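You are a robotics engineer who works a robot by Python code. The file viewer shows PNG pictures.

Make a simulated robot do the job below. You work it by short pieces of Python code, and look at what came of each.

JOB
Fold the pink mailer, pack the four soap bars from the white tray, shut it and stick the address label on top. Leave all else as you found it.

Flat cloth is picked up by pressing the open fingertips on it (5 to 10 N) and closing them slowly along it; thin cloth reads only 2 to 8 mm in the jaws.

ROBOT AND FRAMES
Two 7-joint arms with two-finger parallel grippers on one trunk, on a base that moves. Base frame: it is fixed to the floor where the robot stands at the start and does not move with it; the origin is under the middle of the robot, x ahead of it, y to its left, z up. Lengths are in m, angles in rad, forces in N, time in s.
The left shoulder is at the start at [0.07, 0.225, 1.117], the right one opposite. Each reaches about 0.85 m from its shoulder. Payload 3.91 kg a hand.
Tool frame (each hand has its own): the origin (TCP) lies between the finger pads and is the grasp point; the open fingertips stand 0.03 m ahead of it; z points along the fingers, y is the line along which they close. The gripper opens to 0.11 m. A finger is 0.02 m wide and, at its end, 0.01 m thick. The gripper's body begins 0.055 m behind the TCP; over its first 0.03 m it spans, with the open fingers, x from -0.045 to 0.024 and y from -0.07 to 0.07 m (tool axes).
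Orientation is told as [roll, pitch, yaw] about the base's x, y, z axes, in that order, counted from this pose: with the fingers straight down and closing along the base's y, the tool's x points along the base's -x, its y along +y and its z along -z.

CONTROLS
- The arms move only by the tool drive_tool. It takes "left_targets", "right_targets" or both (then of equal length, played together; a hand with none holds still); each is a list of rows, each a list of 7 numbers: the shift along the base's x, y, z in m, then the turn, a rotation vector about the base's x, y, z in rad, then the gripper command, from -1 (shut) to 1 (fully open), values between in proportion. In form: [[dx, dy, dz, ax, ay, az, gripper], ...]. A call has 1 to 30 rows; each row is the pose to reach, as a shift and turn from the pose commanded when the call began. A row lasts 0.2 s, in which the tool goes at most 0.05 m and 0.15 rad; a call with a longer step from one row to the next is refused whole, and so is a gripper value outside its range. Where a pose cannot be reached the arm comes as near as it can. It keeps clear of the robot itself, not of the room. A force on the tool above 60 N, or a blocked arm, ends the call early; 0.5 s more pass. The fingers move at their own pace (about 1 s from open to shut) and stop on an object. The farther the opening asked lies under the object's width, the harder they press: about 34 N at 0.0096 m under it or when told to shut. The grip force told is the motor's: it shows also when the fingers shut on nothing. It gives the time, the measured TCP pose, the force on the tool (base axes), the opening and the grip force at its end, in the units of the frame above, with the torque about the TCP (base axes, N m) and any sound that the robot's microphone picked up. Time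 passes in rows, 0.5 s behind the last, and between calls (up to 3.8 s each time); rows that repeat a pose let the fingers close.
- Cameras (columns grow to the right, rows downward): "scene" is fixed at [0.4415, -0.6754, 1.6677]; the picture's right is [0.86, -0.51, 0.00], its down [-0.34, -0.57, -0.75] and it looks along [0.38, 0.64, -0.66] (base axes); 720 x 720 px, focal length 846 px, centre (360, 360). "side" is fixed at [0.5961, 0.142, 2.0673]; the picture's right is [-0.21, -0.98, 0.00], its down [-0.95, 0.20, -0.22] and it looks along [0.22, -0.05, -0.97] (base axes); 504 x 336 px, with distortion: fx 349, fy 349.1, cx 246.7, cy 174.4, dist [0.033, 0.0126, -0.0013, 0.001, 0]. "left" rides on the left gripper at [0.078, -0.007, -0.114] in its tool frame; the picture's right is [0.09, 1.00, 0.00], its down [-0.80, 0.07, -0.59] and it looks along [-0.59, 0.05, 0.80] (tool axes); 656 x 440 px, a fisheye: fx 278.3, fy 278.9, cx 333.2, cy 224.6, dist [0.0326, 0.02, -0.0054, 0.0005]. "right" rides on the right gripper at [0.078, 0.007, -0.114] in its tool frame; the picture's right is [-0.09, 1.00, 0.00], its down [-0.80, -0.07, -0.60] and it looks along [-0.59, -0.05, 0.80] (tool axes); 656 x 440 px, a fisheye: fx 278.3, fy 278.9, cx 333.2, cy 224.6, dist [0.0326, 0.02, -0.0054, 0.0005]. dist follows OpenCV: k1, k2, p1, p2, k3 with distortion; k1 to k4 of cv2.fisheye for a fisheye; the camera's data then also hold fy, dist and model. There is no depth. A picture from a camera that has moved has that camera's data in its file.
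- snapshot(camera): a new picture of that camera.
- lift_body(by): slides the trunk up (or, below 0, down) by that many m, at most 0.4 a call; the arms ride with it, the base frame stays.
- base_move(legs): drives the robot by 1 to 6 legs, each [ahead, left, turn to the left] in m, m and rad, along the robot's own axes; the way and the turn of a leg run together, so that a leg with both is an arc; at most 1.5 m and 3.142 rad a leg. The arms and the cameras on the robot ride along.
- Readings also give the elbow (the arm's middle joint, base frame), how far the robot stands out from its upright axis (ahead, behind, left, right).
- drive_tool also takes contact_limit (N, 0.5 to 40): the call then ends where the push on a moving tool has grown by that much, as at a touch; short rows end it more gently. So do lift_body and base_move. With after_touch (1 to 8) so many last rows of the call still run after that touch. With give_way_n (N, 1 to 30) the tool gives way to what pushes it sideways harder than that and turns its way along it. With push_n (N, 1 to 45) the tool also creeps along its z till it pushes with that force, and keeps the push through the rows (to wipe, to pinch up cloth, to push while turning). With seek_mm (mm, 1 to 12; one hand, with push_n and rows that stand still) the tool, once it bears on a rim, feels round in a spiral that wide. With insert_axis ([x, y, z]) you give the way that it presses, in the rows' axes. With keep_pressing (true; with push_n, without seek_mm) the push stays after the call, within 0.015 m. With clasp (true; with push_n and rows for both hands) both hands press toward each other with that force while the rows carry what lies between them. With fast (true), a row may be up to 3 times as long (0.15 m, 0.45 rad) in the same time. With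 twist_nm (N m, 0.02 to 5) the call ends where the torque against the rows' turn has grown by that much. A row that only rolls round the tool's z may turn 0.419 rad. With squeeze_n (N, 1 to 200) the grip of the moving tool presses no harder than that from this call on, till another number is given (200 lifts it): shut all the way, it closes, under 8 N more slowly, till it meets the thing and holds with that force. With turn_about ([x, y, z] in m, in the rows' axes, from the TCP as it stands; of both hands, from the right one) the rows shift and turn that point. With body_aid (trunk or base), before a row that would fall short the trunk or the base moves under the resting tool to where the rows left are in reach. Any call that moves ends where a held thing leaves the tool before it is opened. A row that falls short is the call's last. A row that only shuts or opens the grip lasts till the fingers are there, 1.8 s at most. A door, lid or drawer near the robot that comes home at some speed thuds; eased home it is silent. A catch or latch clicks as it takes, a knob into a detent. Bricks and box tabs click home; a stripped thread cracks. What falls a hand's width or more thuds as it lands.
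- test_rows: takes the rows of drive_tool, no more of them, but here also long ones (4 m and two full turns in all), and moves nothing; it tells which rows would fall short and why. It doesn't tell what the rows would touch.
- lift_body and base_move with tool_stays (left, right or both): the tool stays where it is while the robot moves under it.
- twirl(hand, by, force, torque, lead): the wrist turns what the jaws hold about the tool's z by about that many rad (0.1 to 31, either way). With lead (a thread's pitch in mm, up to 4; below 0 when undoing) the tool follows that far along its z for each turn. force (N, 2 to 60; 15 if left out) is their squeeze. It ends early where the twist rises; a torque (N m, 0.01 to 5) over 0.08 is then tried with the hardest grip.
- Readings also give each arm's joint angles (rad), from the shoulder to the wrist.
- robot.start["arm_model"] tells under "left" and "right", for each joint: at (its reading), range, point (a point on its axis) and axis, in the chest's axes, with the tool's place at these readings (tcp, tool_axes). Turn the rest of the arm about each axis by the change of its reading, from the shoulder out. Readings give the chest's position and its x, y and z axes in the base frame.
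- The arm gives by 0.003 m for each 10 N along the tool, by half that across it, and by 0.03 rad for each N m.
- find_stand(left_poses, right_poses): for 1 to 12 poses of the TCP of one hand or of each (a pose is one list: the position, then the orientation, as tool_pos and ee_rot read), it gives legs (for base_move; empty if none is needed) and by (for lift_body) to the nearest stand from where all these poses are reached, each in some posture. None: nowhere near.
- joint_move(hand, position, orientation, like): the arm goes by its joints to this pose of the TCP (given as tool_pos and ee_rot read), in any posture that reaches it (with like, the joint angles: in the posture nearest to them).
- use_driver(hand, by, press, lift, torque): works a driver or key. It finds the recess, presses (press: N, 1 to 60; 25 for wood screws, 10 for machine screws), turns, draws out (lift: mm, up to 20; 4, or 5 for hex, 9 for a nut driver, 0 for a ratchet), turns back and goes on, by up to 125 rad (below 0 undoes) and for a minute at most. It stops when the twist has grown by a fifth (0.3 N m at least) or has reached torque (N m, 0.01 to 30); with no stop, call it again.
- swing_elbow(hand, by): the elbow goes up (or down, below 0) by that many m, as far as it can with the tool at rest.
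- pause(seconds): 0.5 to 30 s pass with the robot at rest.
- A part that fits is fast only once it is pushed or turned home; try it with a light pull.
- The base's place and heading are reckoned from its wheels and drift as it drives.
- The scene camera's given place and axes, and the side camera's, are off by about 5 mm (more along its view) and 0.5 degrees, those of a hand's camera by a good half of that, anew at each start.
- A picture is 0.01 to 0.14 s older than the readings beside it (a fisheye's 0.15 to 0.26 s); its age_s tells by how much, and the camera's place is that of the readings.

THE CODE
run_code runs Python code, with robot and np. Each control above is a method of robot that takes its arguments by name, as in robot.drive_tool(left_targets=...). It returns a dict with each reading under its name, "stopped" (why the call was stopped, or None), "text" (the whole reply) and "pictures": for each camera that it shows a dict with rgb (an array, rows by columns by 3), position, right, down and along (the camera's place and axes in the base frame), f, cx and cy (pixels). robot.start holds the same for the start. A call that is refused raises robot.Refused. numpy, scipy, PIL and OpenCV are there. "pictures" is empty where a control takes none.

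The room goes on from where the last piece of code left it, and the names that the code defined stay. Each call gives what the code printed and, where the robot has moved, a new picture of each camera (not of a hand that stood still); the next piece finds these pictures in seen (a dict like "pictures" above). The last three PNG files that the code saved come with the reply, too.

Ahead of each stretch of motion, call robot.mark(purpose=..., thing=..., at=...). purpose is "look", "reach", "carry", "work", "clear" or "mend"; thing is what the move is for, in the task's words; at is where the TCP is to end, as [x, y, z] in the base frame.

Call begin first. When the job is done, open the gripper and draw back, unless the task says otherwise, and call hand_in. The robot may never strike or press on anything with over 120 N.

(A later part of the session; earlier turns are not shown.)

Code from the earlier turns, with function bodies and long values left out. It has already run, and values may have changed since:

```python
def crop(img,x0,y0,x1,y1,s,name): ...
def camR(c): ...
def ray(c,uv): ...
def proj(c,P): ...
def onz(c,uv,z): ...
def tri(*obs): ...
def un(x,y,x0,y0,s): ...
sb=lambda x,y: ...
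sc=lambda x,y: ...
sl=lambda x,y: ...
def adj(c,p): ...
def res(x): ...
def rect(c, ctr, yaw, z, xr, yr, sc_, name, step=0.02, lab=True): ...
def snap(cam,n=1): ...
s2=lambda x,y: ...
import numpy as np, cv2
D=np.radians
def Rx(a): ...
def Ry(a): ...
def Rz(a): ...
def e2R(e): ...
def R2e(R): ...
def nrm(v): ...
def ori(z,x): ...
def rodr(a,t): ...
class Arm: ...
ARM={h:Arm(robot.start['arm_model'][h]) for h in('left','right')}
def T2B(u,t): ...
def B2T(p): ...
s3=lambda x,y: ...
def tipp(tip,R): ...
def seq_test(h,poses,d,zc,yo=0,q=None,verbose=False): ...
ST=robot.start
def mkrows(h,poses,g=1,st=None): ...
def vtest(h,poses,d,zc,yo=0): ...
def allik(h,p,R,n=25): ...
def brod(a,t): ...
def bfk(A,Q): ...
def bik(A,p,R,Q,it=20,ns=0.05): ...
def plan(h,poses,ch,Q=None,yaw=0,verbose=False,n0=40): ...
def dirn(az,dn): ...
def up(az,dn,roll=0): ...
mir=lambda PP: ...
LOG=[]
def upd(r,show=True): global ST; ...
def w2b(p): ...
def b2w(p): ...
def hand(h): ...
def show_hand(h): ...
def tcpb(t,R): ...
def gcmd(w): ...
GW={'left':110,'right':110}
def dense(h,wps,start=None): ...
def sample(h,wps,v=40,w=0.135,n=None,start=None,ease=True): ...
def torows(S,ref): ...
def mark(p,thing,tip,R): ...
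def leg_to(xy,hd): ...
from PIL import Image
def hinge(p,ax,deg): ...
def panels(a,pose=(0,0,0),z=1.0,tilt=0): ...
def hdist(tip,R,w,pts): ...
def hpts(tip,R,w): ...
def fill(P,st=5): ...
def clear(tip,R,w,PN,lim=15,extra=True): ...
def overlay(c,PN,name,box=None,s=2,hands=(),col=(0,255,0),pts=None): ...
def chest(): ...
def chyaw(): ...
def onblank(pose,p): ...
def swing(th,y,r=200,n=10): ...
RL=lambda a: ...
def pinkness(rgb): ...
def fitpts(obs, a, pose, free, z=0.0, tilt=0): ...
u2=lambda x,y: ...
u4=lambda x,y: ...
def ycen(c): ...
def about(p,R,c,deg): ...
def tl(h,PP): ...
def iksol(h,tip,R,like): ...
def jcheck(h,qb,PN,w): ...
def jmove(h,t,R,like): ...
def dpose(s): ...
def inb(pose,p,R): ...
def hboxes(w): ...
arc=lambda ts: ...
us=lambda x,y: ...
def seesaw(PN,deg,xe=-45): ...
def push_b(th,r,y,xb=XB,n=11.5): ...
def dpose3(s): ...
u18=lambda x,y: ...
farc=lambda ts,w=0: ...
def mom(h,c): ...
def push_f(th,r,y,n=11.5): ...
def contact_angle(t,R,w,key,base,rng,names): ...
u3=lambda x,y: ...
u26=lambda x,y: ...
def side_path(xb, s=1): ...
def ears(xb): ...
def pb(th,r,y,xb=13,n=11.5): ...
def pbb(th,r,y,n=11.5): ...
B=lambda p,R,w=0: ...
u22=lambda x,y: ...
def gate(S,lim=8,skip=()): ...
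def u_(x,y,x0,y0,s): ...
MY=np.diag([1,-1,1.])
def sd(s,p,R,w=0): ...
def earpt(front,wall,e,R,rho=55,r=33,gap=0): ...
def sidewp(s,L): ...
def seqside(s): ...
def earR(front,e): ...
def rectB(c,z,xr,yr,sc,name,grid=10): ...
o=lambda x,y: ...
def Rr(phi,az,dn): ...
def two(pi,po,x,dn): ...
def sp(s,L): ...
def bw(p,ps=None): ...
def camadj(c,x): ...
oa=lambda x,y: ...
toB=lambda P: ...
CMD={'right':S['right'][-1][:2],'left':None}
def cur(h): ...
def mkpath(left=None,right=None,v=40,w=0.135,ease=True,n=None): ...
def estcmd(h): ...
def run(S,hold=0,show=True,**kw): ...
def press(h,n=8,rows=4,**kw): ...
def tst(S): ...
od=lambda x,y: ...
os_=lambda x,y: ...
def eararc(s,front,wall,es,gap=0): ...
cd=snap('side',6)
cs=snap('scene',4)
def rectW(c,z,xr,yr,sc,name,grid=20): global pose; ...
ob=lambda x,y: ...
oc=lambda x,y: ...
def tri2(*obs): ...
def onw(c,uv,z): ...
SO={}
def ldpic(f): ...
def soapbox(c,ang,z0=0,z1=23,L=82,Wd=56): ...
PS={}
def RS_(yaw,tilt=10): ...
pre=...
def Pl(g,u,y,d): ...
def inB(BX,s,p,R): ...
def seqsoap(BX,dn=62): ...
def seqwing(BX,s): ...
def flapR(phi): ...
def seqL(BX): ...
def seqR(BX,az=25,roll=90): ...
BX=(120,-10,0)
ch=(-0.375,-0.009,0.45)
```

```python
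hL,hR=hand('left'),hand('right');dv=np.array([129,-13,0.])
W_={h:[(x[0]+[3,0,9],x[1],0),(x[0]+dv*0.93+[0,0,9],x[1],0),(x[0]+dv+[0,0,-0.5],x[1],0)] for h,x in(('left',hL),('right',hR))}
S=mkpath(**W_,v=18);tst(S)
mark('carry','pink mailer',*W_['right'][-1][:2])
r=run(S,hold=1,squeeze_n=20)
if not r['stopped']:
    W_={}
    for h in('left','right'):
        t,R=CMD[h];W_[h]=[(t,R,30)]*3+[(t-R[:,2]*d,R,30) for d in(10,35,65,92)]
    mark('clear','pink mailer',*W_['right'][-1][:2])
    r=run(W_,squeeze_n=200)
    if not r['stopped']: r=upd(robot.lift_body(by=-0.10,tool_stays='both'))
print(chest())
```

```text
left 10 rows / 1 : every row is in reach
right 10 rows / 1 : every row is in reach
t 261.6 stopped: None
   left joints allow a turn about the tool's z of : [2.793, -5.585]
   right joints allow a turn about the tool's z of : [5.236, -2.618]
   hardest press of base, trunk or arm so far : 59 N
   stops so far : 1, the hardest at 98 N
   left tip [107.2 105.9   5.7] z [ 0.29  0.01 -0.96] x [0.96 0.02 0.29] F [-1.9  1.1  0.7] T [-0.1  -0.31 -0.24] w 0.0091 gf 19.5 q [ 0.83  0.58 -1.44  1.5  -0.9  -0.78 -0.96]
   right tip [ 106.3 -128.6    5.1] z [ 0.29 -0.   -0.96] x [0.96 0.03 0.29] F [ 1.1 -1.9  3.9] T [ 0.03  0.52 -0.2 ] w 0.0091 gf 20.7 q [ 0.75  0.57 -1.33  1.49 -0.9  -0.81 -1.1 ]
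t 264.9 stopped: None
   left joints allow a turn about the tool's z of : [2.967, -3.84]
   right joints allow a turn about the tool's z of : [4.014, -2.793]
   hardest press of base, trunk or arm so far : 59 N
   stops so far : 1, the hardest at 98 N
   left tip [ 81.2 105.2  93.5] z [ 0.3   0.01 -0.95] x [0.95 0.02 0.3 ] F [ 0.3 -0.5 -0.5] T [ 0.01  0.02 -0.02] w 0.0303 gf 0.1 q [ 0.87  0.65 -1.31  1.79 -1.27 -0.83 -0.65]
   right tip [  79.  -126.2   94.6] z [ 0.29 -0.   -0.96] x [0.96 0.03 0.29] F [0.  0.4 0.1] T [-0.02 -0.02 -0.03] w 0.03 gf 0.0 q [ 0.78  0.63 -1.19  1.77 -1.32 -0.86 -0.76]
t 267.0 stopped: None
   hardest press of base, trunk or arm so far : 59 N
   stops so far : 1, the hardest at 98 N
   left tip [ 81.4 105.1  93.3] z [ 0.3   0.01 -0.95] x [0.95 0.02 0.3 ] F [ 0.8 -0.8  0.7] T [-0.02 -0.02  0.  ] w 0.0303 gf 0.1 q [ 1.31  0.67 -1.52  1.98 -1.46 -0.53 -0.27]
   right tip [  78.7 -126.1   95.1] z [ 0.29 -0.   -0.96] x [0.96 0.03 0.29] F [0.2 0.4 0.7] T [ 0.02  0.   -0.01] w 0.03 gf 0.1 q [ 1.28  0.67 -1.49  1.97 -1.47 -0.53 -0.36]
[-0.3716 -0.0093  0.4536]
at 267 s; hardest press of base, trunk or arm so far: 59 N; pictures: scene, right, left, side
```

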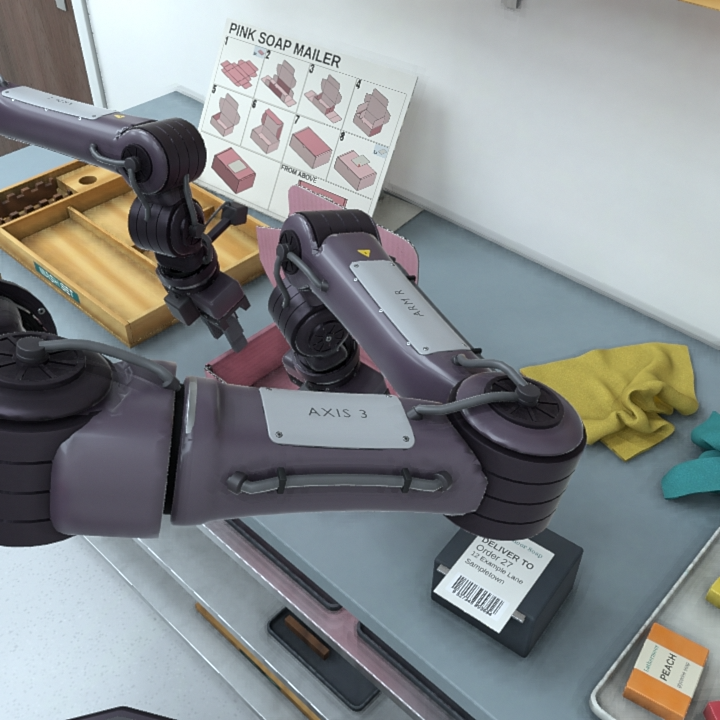

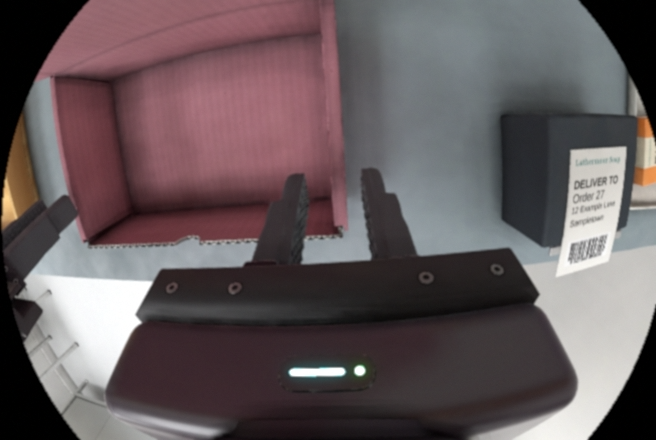

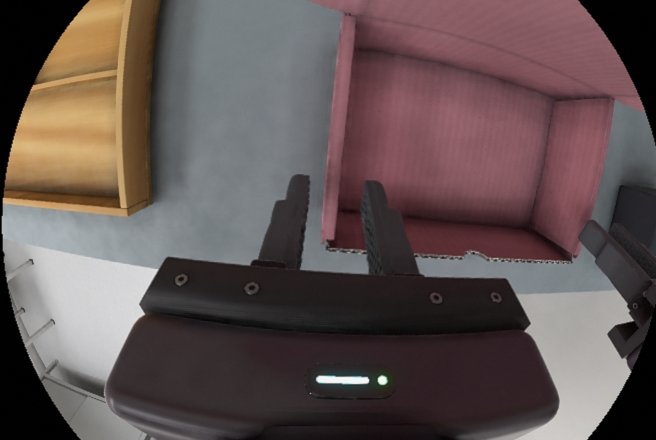

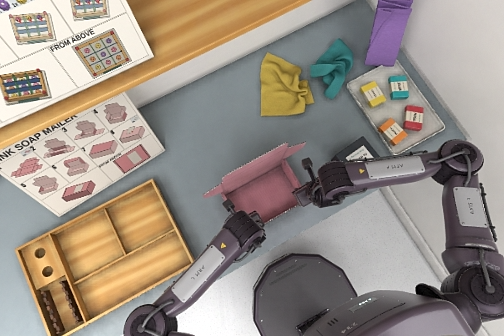

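```python
CMD['left']=hand('left');CMD['right']=hand('right')
pose=(119.5,-11.0,1.3)
AB=dict(f=84,b=89,lid=2,ebR=90,efR=90,sR=90,tR=90,iR=90,wR=10,ebL=90,efL=90,sL=90,tL=90,iL=90)
PN=panels(AB,pose,0.)
def grasp(n,dn,z=9):
    c,a=SO[n];R=up(a,dn);return np.array([c[0],c[1],z])+4*np.array([np.cos(D(a)),np.sin(D(a)),0]),R
gt,gR=grasp('red',66)
wr=[((68,-230,122),up(-6,70),50),((72,-480,122),up(-30,67),72),(gt-gR[:,2]*62,gR,72)]
wl=[B((-45,160,120),Rx(D(-15))@up(0,78),30),B((-40,215,190),Rx(D(-50))@up(0,88),30)]
S=mkpath(left=wl,right=wr,v=42,w=0.13);gate(S,15);tst(S)
print([(h,i,c) for h in S for i,(t,R,w) in enumerate(S[h]) for c in [clear(t,R,w,PN,14)] if c])
mark('reach','red soap bar',gt,gR)
r=run(S)
cr=snap('right');cl=snap('left');cs=snap('scene');cd=snap('side')
overlay(cr,PS,'a.png',None,2,hands=['right']);overlay(cs,PN,'b.png',(150,150,480,480),3.5);overlay(cl,PN,'c.png',None,2)
```

```text
left 13 rows / 1 : every row is in reach
right 13 rows / 1 : every row is in reach
[]
t 270.8 stopped: None
   left joints allow a turn about the tool's z of : [2.094, -3.84]
   right joints allow a turn about the tool's z of : [3.84, -2.094]
   hardest press of base, trunk or arm so far : 59 N
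   stops so far : 1, the hardest at 98 N
   left tip [ 74.8 202.1 189.9] z [ 0.05 -0.76 -0.65] x [1.   0.05 0.02] F [ 0.1 -0.6 -0.1] T [-0.02  0.04  0.05] w 0.0303 gf 0.1 q [ 1.24  1.38 -1.38  1.85 -0.96  0.63 -0.92]
   right tip [ 100.8 -610.5   63. ] z [ 0.32 -0.25 -0.91] x [ 0.72 -0.56  0.41] F [-0.1  0.4  0. ] T [ 0.04  0.06 -0.01] w 0.0721 gf 0.0 q [ 1.36  1.47 -1.73  1.48 -0.86 -0.24 -0.94]
at 271 s; hardest press of base, trunk or arm so far: 59 N; pictures: scene, right, left, side, a.png, b.png, c.png
```

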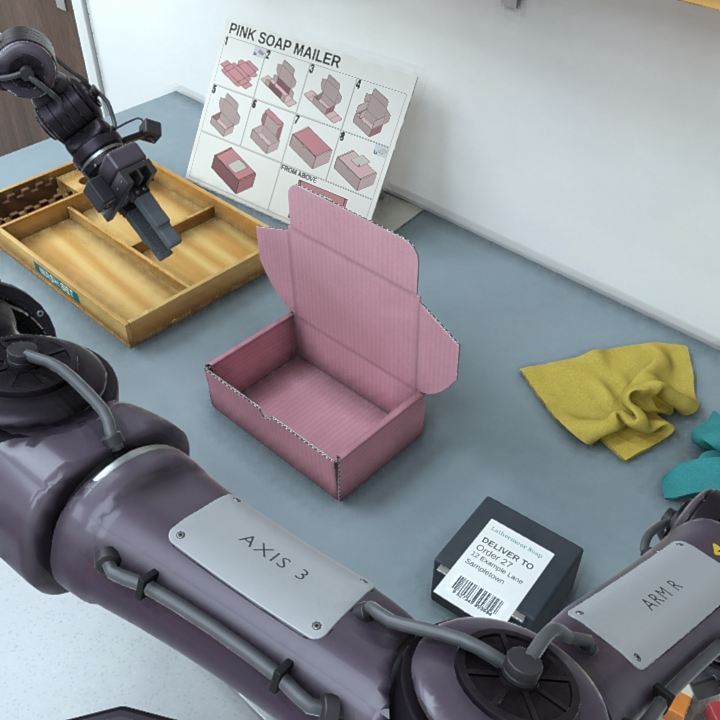

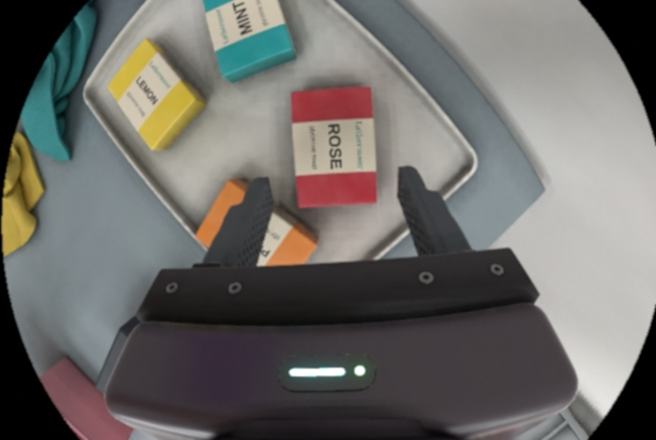

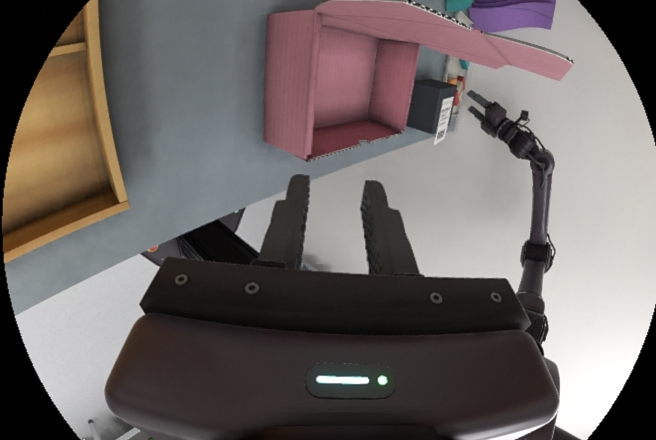

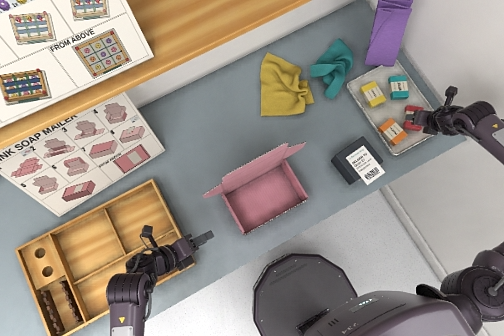

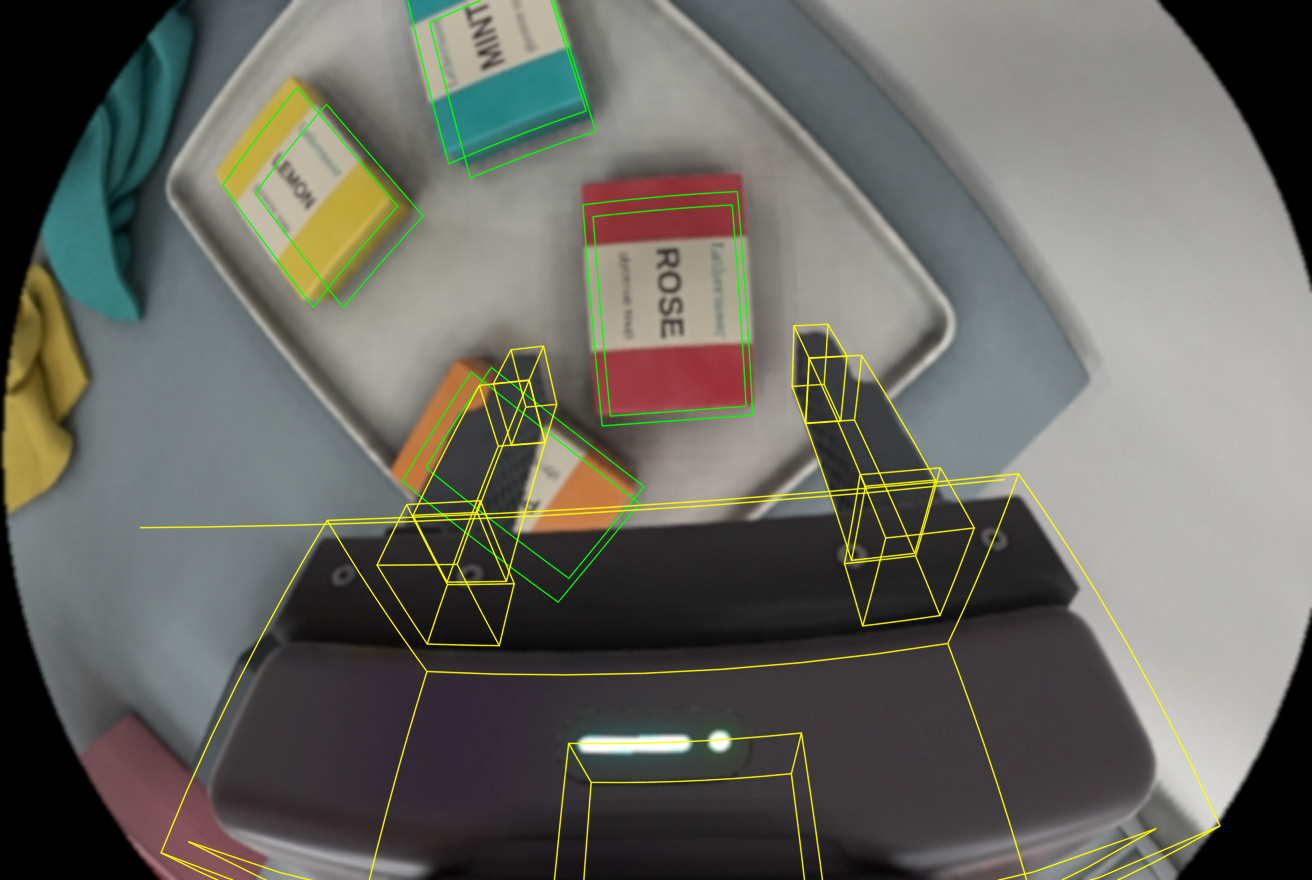

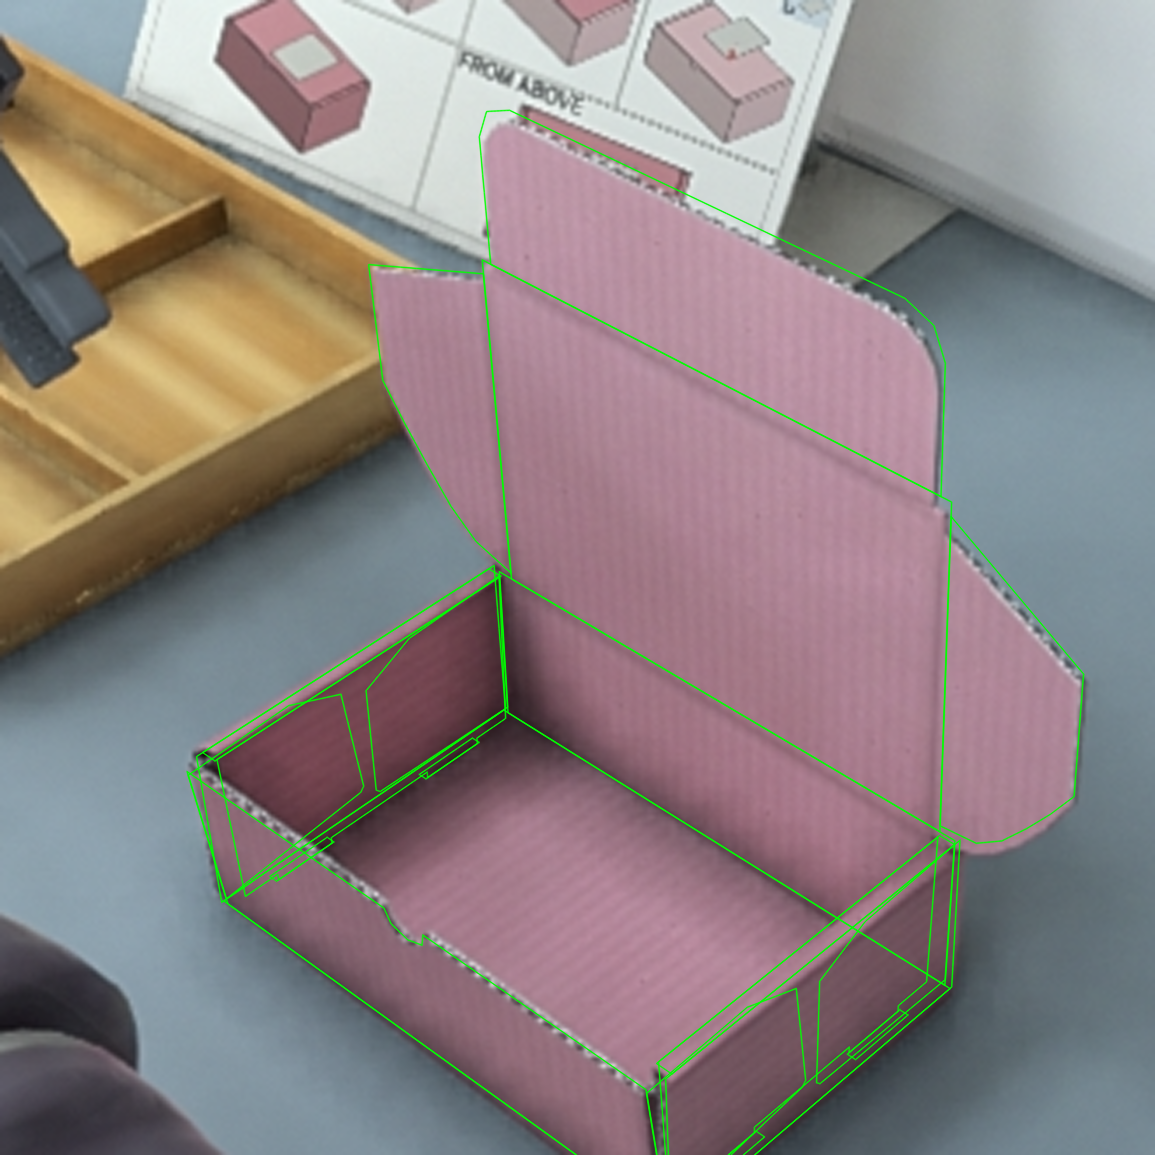

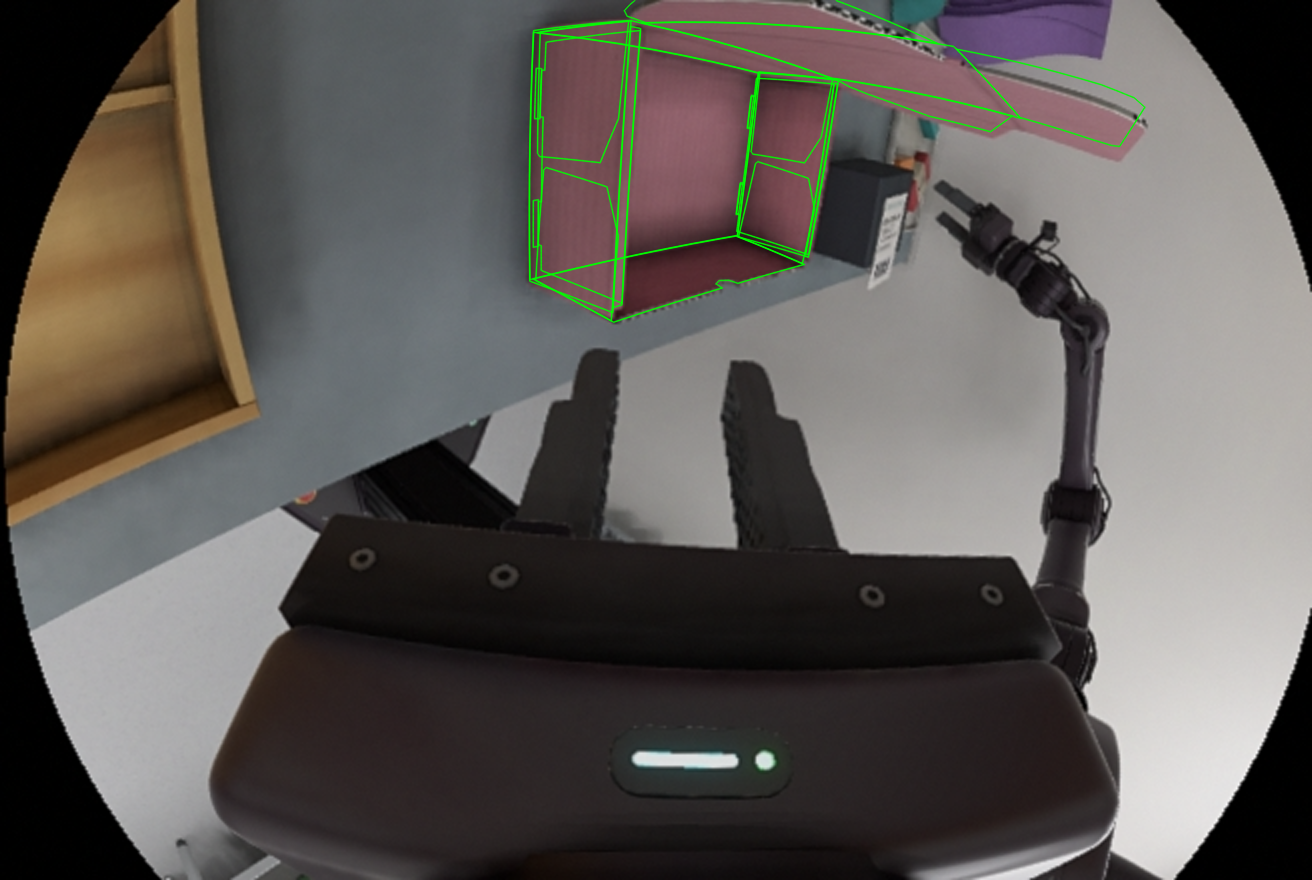

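```python
import inspect
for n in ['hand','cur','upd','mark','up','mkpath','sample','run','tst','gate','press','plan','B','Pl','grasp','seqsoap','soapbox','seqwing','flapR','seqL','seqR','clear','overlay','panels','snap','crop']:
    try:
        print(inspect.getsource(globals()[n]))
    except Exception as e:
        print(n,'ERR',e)
print(AB,pose,SO)
print(hand('left'),hand('right'))
```

```text
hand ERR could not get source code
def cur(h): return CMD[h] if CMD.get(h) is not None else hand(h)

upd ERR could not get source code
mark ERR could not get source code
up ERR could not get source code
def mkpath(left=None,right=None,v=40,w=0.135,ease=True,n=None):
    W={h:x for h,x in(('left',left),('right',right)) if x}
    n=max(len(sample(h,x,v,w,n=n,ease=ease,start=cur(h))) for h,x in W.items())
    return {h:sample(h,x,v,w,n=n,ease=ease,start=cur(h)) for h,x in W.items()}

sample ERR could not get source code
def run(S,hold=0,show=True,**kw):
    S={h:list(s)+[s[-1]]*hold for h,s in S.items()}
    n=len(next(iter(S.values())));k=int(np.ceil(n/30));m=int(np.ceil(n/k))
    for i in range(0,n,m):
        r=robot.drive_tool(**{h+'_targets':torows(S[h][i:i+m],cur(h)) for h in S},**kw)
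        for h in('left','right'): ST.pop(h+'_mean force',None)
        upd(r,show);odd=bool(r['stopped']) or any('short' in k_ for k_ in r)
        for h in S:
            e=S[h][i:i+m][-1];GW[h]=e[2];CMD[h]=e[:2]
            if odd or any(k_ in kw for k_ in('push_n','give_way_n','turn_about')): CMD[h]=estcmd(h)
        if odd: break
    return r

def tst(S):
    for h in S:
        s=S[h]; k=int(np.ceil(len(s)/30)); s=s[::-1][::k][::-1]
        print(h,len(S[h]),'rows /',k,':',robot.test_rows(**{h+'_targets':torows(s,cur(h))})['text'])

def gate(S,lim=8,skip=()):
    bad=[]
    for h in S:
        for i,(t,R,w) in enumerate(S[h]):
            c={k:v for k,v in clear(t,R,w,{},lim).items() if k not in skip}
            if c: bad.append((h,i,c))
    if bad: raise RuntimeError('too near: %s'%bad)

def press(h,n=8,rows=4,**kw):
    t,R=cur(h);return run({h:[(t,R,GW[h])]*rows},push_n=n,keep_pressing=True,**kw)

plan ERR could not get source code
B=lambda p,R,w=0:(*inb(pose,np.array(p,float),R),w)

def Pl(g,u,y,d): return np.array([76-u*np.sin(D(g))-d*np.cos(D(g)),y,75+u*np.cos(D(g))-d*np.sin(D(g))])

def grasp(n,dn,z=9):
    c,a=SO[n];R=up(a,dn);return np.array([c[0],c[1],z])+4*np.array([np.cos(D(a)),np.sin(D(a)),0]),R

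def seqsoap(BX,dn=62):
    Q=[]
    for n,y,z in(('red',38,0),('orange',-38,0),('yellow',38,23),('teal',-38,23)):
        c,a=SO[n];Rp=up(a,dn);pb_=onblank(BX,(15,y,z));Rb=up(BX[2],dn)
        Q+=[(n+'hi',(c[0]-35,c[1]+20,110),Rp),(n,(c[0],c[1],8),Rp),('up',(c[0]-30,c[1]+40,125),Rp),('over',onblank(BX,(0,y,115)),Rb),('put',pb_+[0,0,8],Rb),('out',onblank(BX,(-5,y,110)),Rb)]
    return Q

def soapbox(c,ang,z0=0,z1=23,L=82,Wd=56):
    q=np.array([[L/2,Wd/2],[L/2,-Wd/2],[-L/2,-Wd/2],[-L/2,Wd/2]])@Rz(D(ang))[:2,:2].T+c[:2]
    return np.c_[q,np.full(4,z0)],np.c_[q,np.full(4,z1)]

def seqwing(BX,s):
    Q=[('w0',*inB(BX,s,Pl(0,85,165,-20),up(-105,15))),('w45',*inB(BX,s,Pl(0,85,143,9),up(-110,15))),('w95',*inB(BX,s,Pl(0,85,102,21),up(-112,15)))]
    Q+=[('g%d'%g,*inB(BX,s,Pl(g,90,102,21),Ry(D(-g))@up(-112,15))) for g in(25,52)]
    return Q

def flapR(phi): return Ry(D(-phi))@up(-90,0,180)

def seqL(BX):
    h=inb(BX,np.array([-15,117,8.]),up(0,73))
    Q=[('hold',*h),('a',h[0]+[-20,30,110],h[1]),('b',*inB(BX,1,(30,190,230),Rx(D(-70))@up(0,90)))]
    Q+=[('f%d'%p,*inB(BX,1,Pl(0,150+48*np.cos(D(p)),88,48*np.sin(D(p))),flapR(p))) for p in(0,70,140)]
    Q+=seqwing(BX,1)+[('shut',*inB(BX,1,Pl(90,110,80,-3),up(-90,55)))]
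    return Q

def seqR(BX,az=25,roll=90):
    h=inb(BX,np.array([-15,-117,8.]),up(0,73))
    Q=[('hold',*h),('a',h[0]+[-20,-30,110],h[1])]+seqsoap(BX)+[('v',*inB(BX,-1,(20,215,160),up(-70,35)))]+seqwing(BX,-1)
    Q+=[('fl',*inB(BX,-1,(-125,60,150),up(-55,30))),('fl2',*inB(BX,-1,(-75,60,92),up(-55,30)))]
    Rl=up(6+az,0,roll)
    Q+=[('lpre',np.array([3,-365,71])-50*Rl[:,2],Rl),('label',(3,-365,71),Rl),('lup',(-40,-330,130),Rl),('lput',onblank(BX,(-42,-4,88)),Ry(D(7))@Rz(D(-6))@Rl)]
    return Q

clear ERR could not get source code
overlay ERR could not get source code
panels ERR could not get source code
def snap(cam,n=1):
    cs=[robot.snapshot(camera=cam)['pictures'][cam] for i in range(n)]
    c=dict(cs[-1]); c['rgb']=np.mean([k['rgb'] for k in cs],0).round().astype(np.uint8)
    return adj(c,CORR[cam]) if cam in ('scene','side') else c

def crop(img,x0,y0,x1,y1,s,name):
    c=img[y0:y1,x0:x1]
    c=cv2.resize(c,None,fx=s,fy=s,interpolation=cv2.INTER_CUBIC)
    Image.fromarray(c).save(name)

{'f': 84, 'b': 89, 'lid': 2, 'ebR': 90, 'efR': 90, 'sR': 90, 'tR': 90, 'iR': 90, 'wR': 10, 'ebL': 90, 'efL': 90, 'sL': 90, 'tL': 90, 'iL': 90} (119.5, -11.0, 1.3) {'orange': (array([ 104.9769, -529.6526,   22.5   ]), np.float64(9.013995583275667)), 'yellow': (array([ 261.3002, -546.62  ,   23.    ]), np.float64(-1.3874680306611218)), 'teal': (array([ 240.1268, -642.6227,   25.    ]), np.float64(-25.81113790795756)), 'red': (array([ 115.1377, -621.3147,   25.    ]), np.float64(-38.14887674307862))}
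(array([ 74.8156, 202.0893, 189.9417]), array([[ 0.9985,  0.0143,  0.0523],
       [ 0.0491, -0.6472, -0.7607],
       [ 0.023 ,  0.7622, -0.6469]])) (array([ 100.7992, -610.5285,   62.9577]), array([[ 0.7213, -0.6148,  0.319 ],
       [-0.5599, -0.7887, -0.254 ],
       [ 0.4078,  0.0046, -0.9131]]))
at 271 s; hardest press of base, trunk or arm so far: 59 N; pictures: none, as the robot has not moved
```

```python
cs=snap('scene',3);cr=snap('right',1);cl=snap('left',1)
Image.fromarray(cs['rgb']).save('a.png');Image.fromarray(cr['rgb']).save('b.png');Image.fromarray(cl['rgb']).save('c.png')
```

```text
at 271 s; hardest press of base, trunk or arm so far: 59 N; pictures: a.png, b.png, c.png
```

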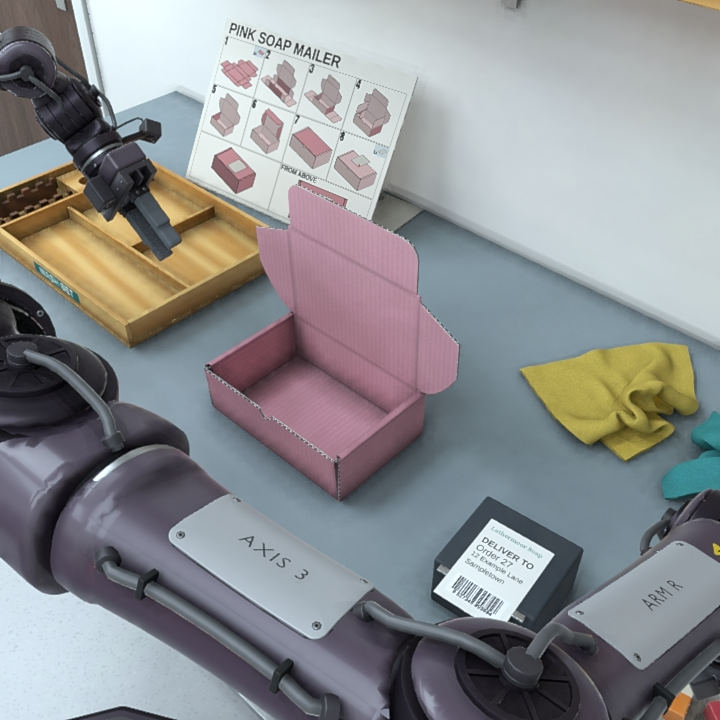

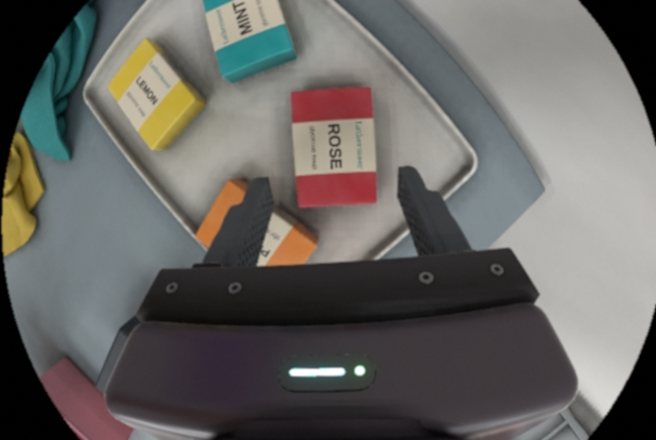

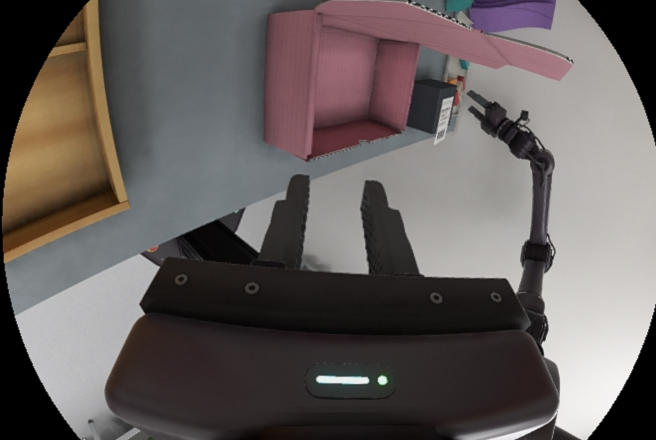

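```python
cs=snap('scene',8)
crop(cs['rgb'],180,10,430,230,5,'a.png')
gt,gR=grasp('red',66);print(gt,cur('right'),GW)
print(clear(gt,gR,72,panels(AB,pose),15))
print(panels(AB,pose).keys())
import dis
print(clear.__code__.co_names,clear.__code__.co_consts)
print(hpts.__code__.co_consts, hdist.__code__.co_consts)
```

```text
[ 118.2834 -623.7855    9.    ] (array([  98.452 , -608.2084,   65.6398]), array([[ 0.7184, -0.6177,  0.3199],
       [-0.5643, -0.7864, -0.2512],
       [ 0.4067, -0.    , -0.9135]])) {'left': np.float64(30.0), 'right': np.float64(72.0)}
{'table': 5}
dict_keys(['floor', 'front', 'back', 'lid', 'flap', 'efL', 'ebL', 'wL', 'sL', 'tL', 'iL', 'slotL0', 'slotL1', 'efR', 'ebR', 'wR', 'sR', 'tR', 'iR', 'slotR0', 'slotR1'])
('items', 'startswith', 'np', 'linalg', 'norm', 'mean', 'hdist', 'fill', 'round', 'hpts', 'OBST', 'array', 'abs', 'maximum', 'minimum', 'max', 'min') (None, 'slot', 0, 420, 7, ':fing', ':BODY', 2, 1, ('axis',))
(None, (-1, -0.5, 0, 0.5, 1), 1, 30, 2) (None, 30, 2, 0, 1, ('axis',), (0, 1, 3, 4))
at 271 s; hardest press of base, trunk or arm so far: 59 N; pictures: a.png
```

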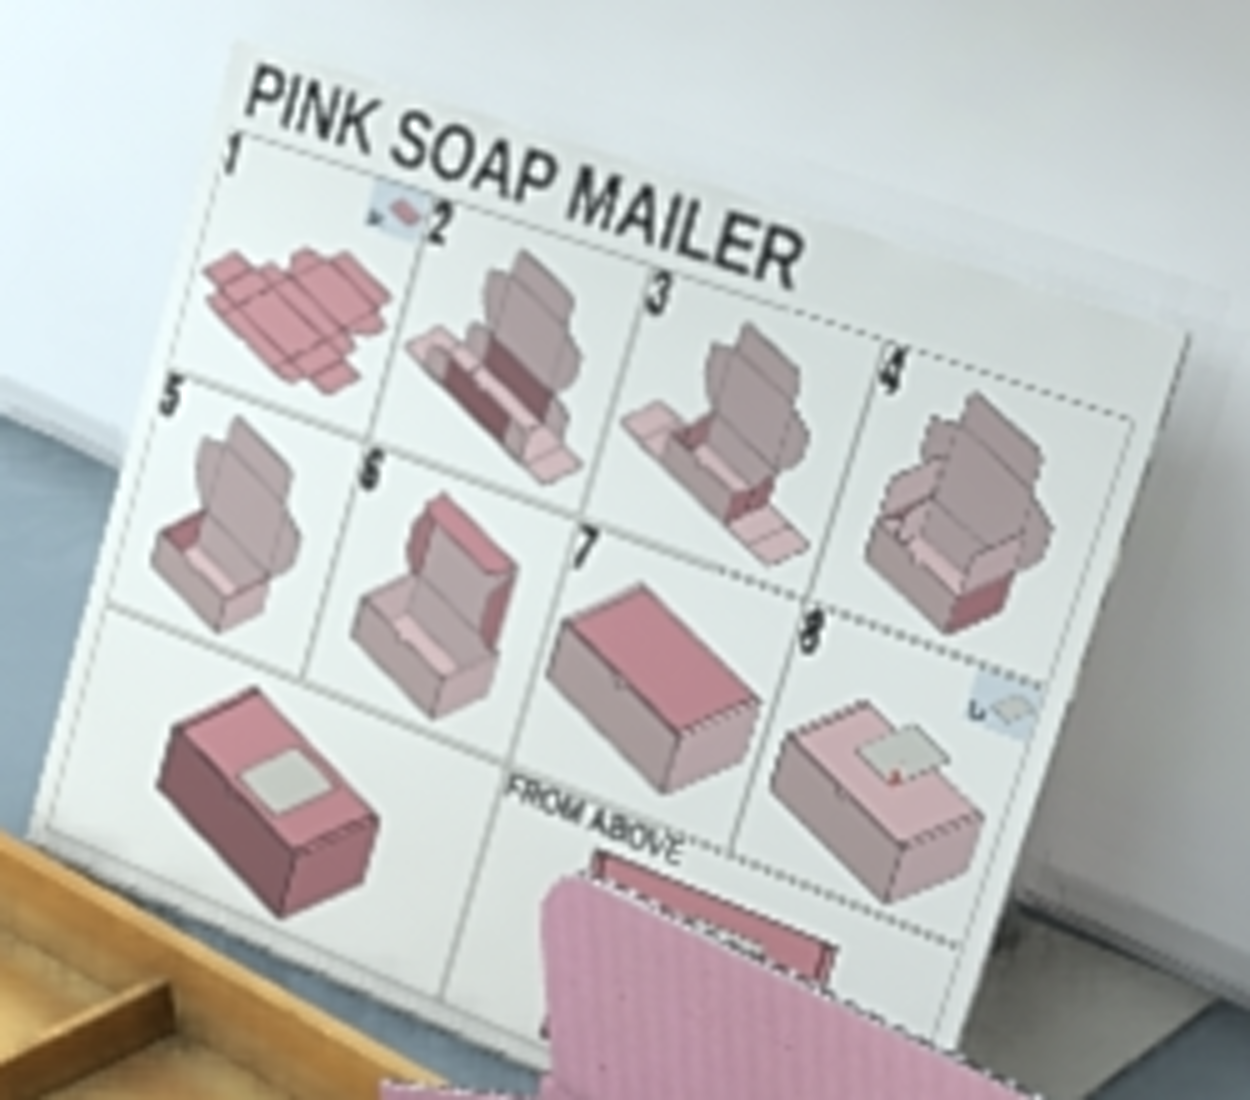

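```python
r=robot.snapshot(camera='right');print([k for k in r]);print(r['text'][:600])
print(ST)
print(LOG[-1] if not isinstance(LOG[-1],dict) else LOG[-1].get('text'))
```

```text
=uint8)}, 'right': {'position': array([ 0.2921, -0.3477,  1.2469]), 'right': array([0.0882, 0.9961, 0.0004]), 'down': array([ 0.8013, -0.0712,  0.5939]), 'along': array([ 0.5916, -0.0521, -0.8045]), 'f': 278.3, 'cx': 333.2, 'cy': 224.6, 'fy': 278.9, 'dist': array([ 0.0326,  0.02  , -0.0054,  0.0005]), 'model': 'fisheye', 'age_s': 0.207, 'rgb': array([[[0, 0, 0],
        [0, 0, 1],
        [0, 0, 0],
        ...,
        [0, 0, 0],
        [0, 0, 0],
        [0, 0, 1]],

       [[0, 0, 1],
        [0, 0, 0],
        [0, 0, 0],
        ...,
        [0, 1, 1],
        [0, 1, 1],
        [0, 0, 0]],

       [[0, 0, 1],
        [1, 1, 1],
        [1, 1, 0],
        ...,
        [0, 1, 0],
        [0, 1, 0],
        [0, 0, 0]],

       ...,

       [[1, 0, 1],
        [0, 0, 0],
        [0, 0, 0],
        ...,
        [0, 0, 0],
        [0, 2, 1],
        [0, 1, 1]],

       [[1, 0, 0],
        [1, 1, 0],
        [0, 0, 0],
        ...,
        [1, 1, 1],
        [0, 0, 0],
        [0, 0, 0]],

       [[1, 1, 0],
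        [0, 0, 0],
        [1, 2, 1],
        ...,
        [0, 0, 0],
        [0, 1, 0],
        [0, 1, 0]]], shape=(440, 656, 3), dtype=uint8)}, 'left': {'position': array([0.4344, 0.0122, 1.2508]), 'right': array([-0.0873,  0.9961,  0.0004]), 'down': array([0.8014, 0.07  , 0.5941]), 'along': array([ 0.5917,  0.0522, -0.8044]), 'f': 278.3, 'cx': 333.2, 'cy': 224.6, 'fy': 278.9, 'dist': array([ 0.0326,  0.02  , -0.0054,  0.0005]), 'model': 'fisheye', 'age_s': 0.237, 'rgb': array([[[0, 0, 0],
        [0, 0, 0],
        [0, 0, 0],
        ...,
        [0, 0, 0],
        [2, 1, 1],
        [2, 0, 1]],

       [[0, 0, 0],
        [1, 1, 1],
        [0, 0, 0],
        ...,
        [1, 0, 1],
        [0, 0, 0],
        [1, 0, 1]],

       [[0, 1, 0],
        [0, 1, 0],
        [0, 0, 0],
        ...,
        [0, 0, 0],
        [0, 0, 1],
        [0, 0, 1]],

       ...,

       [[0, 1, 0],
        [0, 1, 0],
        [0, 1, 0],
        ...,
        [0, 0, 0],
        [0, 0, 0],
        [0, 0, 0]],

       [[0, 0, 0],
        [1, 1, 0],
        [0, 1, 1],
        ...,
        [0, 1, 1],
        [0, 0, 0],
        [0, 0, 0]],

       [[0, 0, 0],
        [1, 1, 0],
        [0, 1, 1],
        ...,
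        [0, 1, 1],
        [0, 0, 1],
        [0, 0, 0]]], shape=(440, 656, 3), dtype=uint8)}, 'side': {'position': array([0.5961, 0.142 , 2.0673]), 'right': array([-0.2075, -0.9782,  0.    ]), 'down': array([-0.9532,  0.2022, -0.2247]), 'along': array([ 0.2198, -0.0466, -0.9744]), 'f': 349.0, 'cx': 246.7, 'cy': 174.4, 'fy': 349.1, 'dist': array([ 0.033 ,  0.0126, -0.0013,  0.001 ,  0.    ]), 'model': 'radial', 'age_s': 0.03, 'rgb': array([[[144, 112, 169],
        [158, 126, 182],
        [140, 107, 163],
        ...,
        [221, 216, 210],
        [220, 215, 209],
        [221, 215, 210]],

       [[139, 105, 162],
        [137, 105, 156],
        [138, 107, 155],
        ...,
        [220, 215, 210],
        [220, 214, 209],
        [221, 215, 210]],

       [[135, 103, 152],
        [156, 129, 165],
        [167, 142, 171],
        ...,
        [220, 215, 210],
        [221, 215, 210],
        [222, 216, 211]],

       ...,

       [[196, 208, 212],
        [198, 210, 214],
        [196, 208, 213],
        ...,
        [ 43,  36,  40],
        [ 43,  35,  39],
        [ 44,  36,  38]],

       [[196, 208, 213],
        [197, 209, 214],
        [197, 208, 213],
        ...,
        [ 42,  34,  38],
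        [ 42,  34,  37],
        [ 43,  34,  38]],

       [[197, 208, 213],
        [196, 207, 213],
        [197, 207, 214],
        ...,
        [ 43,  35,  39],
        [ 44,  35,  39],
        [ 43,  34,  38]]], shape=(336, 504, 3), dtype=uint8)}}, 'arm_model': {'left': {'at': [2.52654, -0.0939, -2.26788, 1.12923, -1.46259, 1.16239, 2.48954], 'range': [[-1.15192, 2.96706], [-0.40143, 2.56563], [-2.56563, 2.56563], [0.03491, 2.51327], [-1.46608, 1.46608], [-2.00713, 2.00713], [-3.00197, 3.00197]], 'point': [[0.0662, 0.1567, 0.0002], [0.0662, 0.2267, 0.0001], [0.1177, 0.2184, 0.0734], [0.2474, 0.1837, 0.2361], [0.4481, -0.0195, 0.244], [0.503, 0.0222, 0.2144], [0.5033, 0.022, 0.1594]], 'axis': [[0.0, -1.0, 0.0016], [-0.8187, 0.0009, 0.5742], [-0.5717, 0.0924, -0.8152], [0.6623, 0.6385, -0.3921], [-0.3099, -0.243, -0.9192], [-0.6067, 0.7949, -0.0056], [-0.0063, 0.0023, 1.0]], 'slides': [False, False, False, False, False, False, False], 'tcp': [0.5041, 0.0217, 0.0244], 'tool_axes': [[-1.0, 0.0002, -0.0063], [0.0002, 1.0, -0.0023], [0.0063, -0.0023, -1.0]]}, 'right': {'at': [0.08273, 2.52514, 0.24906, 1.90363, -1.46398, 0.9978, 2.05006], 'range': [[-1.15192, 2.96706], [-0.40143, 2.56563], [-2.56563, 2.56563], [0.03491, 2.51327], [-1.46608, 1.46608], [-2.00713, 2.00713], [-3.00197, 3.00197]], 'point': [[0.0662, -0.1533, 0.0007], [0.0662, -0.2233, 0.0008], [0.0599, -0.2752, 0.074], [0.0642, -0.3923, 0.2494], [0.3325, -0.2939, 0.2511], [0.3617, -0.3499, 0.2107], [0.3621, -0.35, 0.1557]], 'axis': [[0.0, -1.0, 0.0016], [-0.9963, -0.0001, -0.0861], [-0.0702, -0.5768, 0.8139], [-0.2938, 0.7916, 0.5357], [0.2451, -0.4793, 0.8427], [0.8874, 0.4611, 0.0041], [0.0058, -0.0021, -1.0]], 'slides': [False, False, False, False, False, False, False], 'tcp': [0.3628, -0.3503, 0.0207], 'tool_axes':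 [[-1.0, 0.0001, -0.0058], [0.0001, 1.0, -0.0021], [0.0058, -0.0021, -1.0]]}}, "left joints allow a turn about the tool's z of": [2.094, -3.84], 'stopped in row 7 (left hand)': "the force on the tool changed by as much as was asked; the commanded pose now lies on the row's line, as far along as the tool got", "right joints allow a turn about the tool's z of": [3.84, -2.094], 'left_still pressing with': 20, 'stopped in row 4 (right hand)': "the force on the tool changed by as much as was asked; the commanded pose now lies on the row's line, as far along as the tool got", 'stopped in row 5 (right hand)': "the force on the tool changed by as much as was asked; the commanded pose now lies on the row's line, as far along as the tool got", 'stopped in row 7 (right hand)': "the force on the tool changed by as much as was asked; the commanded pose now lies on the row's line, as far along as the tool got", 'stopped in row 6 (right hand)': "the force on the tool changed by as much as was asked; the commanded pose now lies on the row's line, as far along as the tool got", 'stops so far': '1, the hardest at 98 N', 'stopped in row 6 (left hand)': 'the force on the tool passed its limit at 98 N (the readings are from after the stop); the commanded pose is now the measured one', 'stopped in row 10 (right hand)': "the force on the tool changed by as much as was asked; the commanded pose now lies on the row's line, as far along as the tool got", 'the right wrist leant on something, up to 56 N': '', 'hardest press of base, trunk or arm so far': '59 N', 'the right wrist leant on something, up to 59 N': '', 'heard': 'click, click'}
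clock: 270.8
left_tool_pos: [0.665, 0.2543, 1.0717]
left_ee_rot: [0.867, 0.023, -2.808]
left_ft_force: [0.3, -0.5, -0.1]
left_ft_torque: [-0.03, 0.03, 0.05]
left_gripper_width: 0.0303
left_grasp_force: 0.1
left_joint angles: [1.241, 1.381, -1.375, 1.852, -0.956, 0.632, -0.918]
left_elbow: [0.2966, 0.4401, 1.2929]
right_tool_pos: [0.9146, -0.5352, 0.9527]
right_ee_rot: [0.005, 0.42, 2.766]
right_ft_force: [-0.2, 0.4, 0.0]
right_ft_torque: [0.02, 0.07, -0.01]
right_gripper_width: 0.0721
right_grasp_force: 0.0
right_joint angles: [1.358, 1.47, -1.73, 1.477, -0.864, -0.244, -0.944]
right_elbow: [0.5563, -0.566, 1.2989]
left joints allow a turn about the tool's z of: [2.094, -3.84]
right joints allow a turn about the tool's z of: [3.84, -2.094]
trunk travel left (down, up): [-0.81, 0.13]
robot x, y, heading: [0.2987, -0.1004, 0.275]
stands out: [0.545, 0.265, 0.581, 0.638]
chest position: [0.3026, -0.097, 1.3151]
chest axes: [[0.9618, 0.2736, -0.0031], [-0.2736, 0.9618, 0.0006], [0.0032, 0.0003, 1.0]]
hardest press of base, trunk or arm so far: 59 N
stops so far: 1, the hardest at 98 N
at 271 s; hardest press of base, trunk or arm so far: 59 N; pictures: none, as the robot has not moved
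```

```python
CMD['right']=hand('right');CMD['left']=hand('left')
PN=panels(AB,pose)
def chk(S,PN,lim=14):
    out={}
    for h in S:
        for i,(t,R,w) in enumerate(S[h]):
            for k,v in clear(t,R,w,PN,lim).items():
                if (h,k) not in out or v<out[(h,k)][0]: out[(h,k)]=(v,i)
    return out
for y,z,dn in((37,0,66),(-38,0,66),(37,23,60),(-38,23,60)):
    print(y,z,clear(*B((22,y,9+z),up(0,dn),63),PN,25))
gt,gR=grasp('red',66)
def carrywps(gt,gR,dn,y,zl,w):
    Rb=up(0,dn);p,R,_=B((22,y,9.5+zl),Rb)
    a=np.degrees(np.arctan2(gR[1,2],gR[0,2]))
    return [(gt+[-6,8,45],gR,w),(np.array([0.5*(gt[0]+120)-15,-455,118]),up(a*0.6,dn),w),(np.array([105,-200,128]),up(a*0.1,dn),w),B((14,y-4,108),Rb,w),B((20,y,55+zl/2),Rb,w),(p,R,w)]
W_=carrywps(gt,gR,66,37,0,57)
S={'right':sample('right',W_,v=45,start=(gt,gR))}
print(len(S['right']));print(chk(S,PN,25))
for t,R,w in S['right']: print(t.round(0),round(np.degrees(np.arctan2(R[1,2],R[0,2]))),w)
```

```text
37 0 {'floor:fing': 4, 'front:BODY': 24, 'lid:BODY': 18, 'efL:BODY': 25, 'tL:BODY': 20, 'iL:BODY': 20, 'table': 5}
-38 0 {'floor:fing': 4, 'front:BODY': 24, 'lid:BODY': 18, 'efR:BODY': 24, 'tR:BODY': 19, 'iR:BODY': 19, 'table': 5}
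37 23 {}
-38 23 {}
19
{('right', 'lid:BODY'): (18, 17), ('right', 'flap:BODY'): (20, 16), ('right', 'floor:fing'): (5, 18), ('right', 'front:BODY'): (24, 18), ('right', 'efL:BODY'): (25, 18), ('right', 'tL:BODY'): (20, 18), ('right', 'iL:BODY'): (20, 18), ('right', 'table'): (5, 18)}
[ 115. -622.   31.] -38 65.54271494086788
[ 110. -603.   70.] -36 57.0
[ 107. -564.   92.] -32 57.0
[ 105. -522.  106.] -28 57.0
[ 104. -478.  115.] -25 57.0
[ 104. -433.  120.] -21 57.0
[ 104. -389.  122.] -18 57.0
[ 104. -344.  125.] -14 57.0
[ 104. -299.  126.] -11 57.0
[ 105. -254.  128.] -8 57.0
[ 105. -210.  128.] -5 57.0
[ 106. -165.  128.] -3 57.0
[ 110. -120.  126.] -2 57.0
[114. -76. 124.] -1 57.0
[120. -32. 121.] -1 57.0
[129.  12. 114.] 1 57.0
[137.  26.  77.] 1 57.0
[140.  26.  32.] 1 57.0
[141.  26.  10.] 1 57.0
at 271 s; hardest press of base, trunk or arm so far: 59 N; pictures: none, as the robot has not moved
```

```python
def pick(n,gt,gR,w):
    mark('reach',n+' soap bar',gt,gR)
    S=mkpath(right=[(gt,gR,w)],v=25)
    S['right']+=[(gt,gR,0)]
    r=run(S,squeeze_n=15)
    return r
r=pick('red',gt,gR,72)
print(hand('right')[0],ST['right_gripper_width'],ST['right_grasp_force'],ST['right_ft_force'])
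```

```text
t 273.9 stopped: None
   right joints allow a turn about the tool's z of : [4.014, -2.269]
   hardest press of base, trunk or arm so far : 59 N
   stops so far : 1, the hardest at 98 N
   left tip [ 75.  202.  189.9] z [ 0.05 -0.76 -0.65] x [1.   0.05 0.02] F [-0.2  0.4 -0.1] T [-0.02 -0.   -0.03] w 0.0303 gf 0.0 q [ 1.24  1.38 -1.38  1.85 -0.96  0.63 -0.92]
   right tip [ 116.8 -623.7    8.4] z [ 0.32 -0.25 -0.92] x [ 0.71 -0.57  0.4 ] F [-0.6 -0.7 -0.2] T [ 0.02 -0.01  0.  ] w 0.0577 gf 12.8 q [ 1.32  1.33 -1.87  1.28 -0.7  -0.16 -0.93]
[ 116.7558 -623.6923    8.3968] 0.0577 12.8 [-0.4, -0.8, -0.2]
at 274 s; hardest press of base, trunk or arm so far: 59 N; pictures: scene, right, side
```

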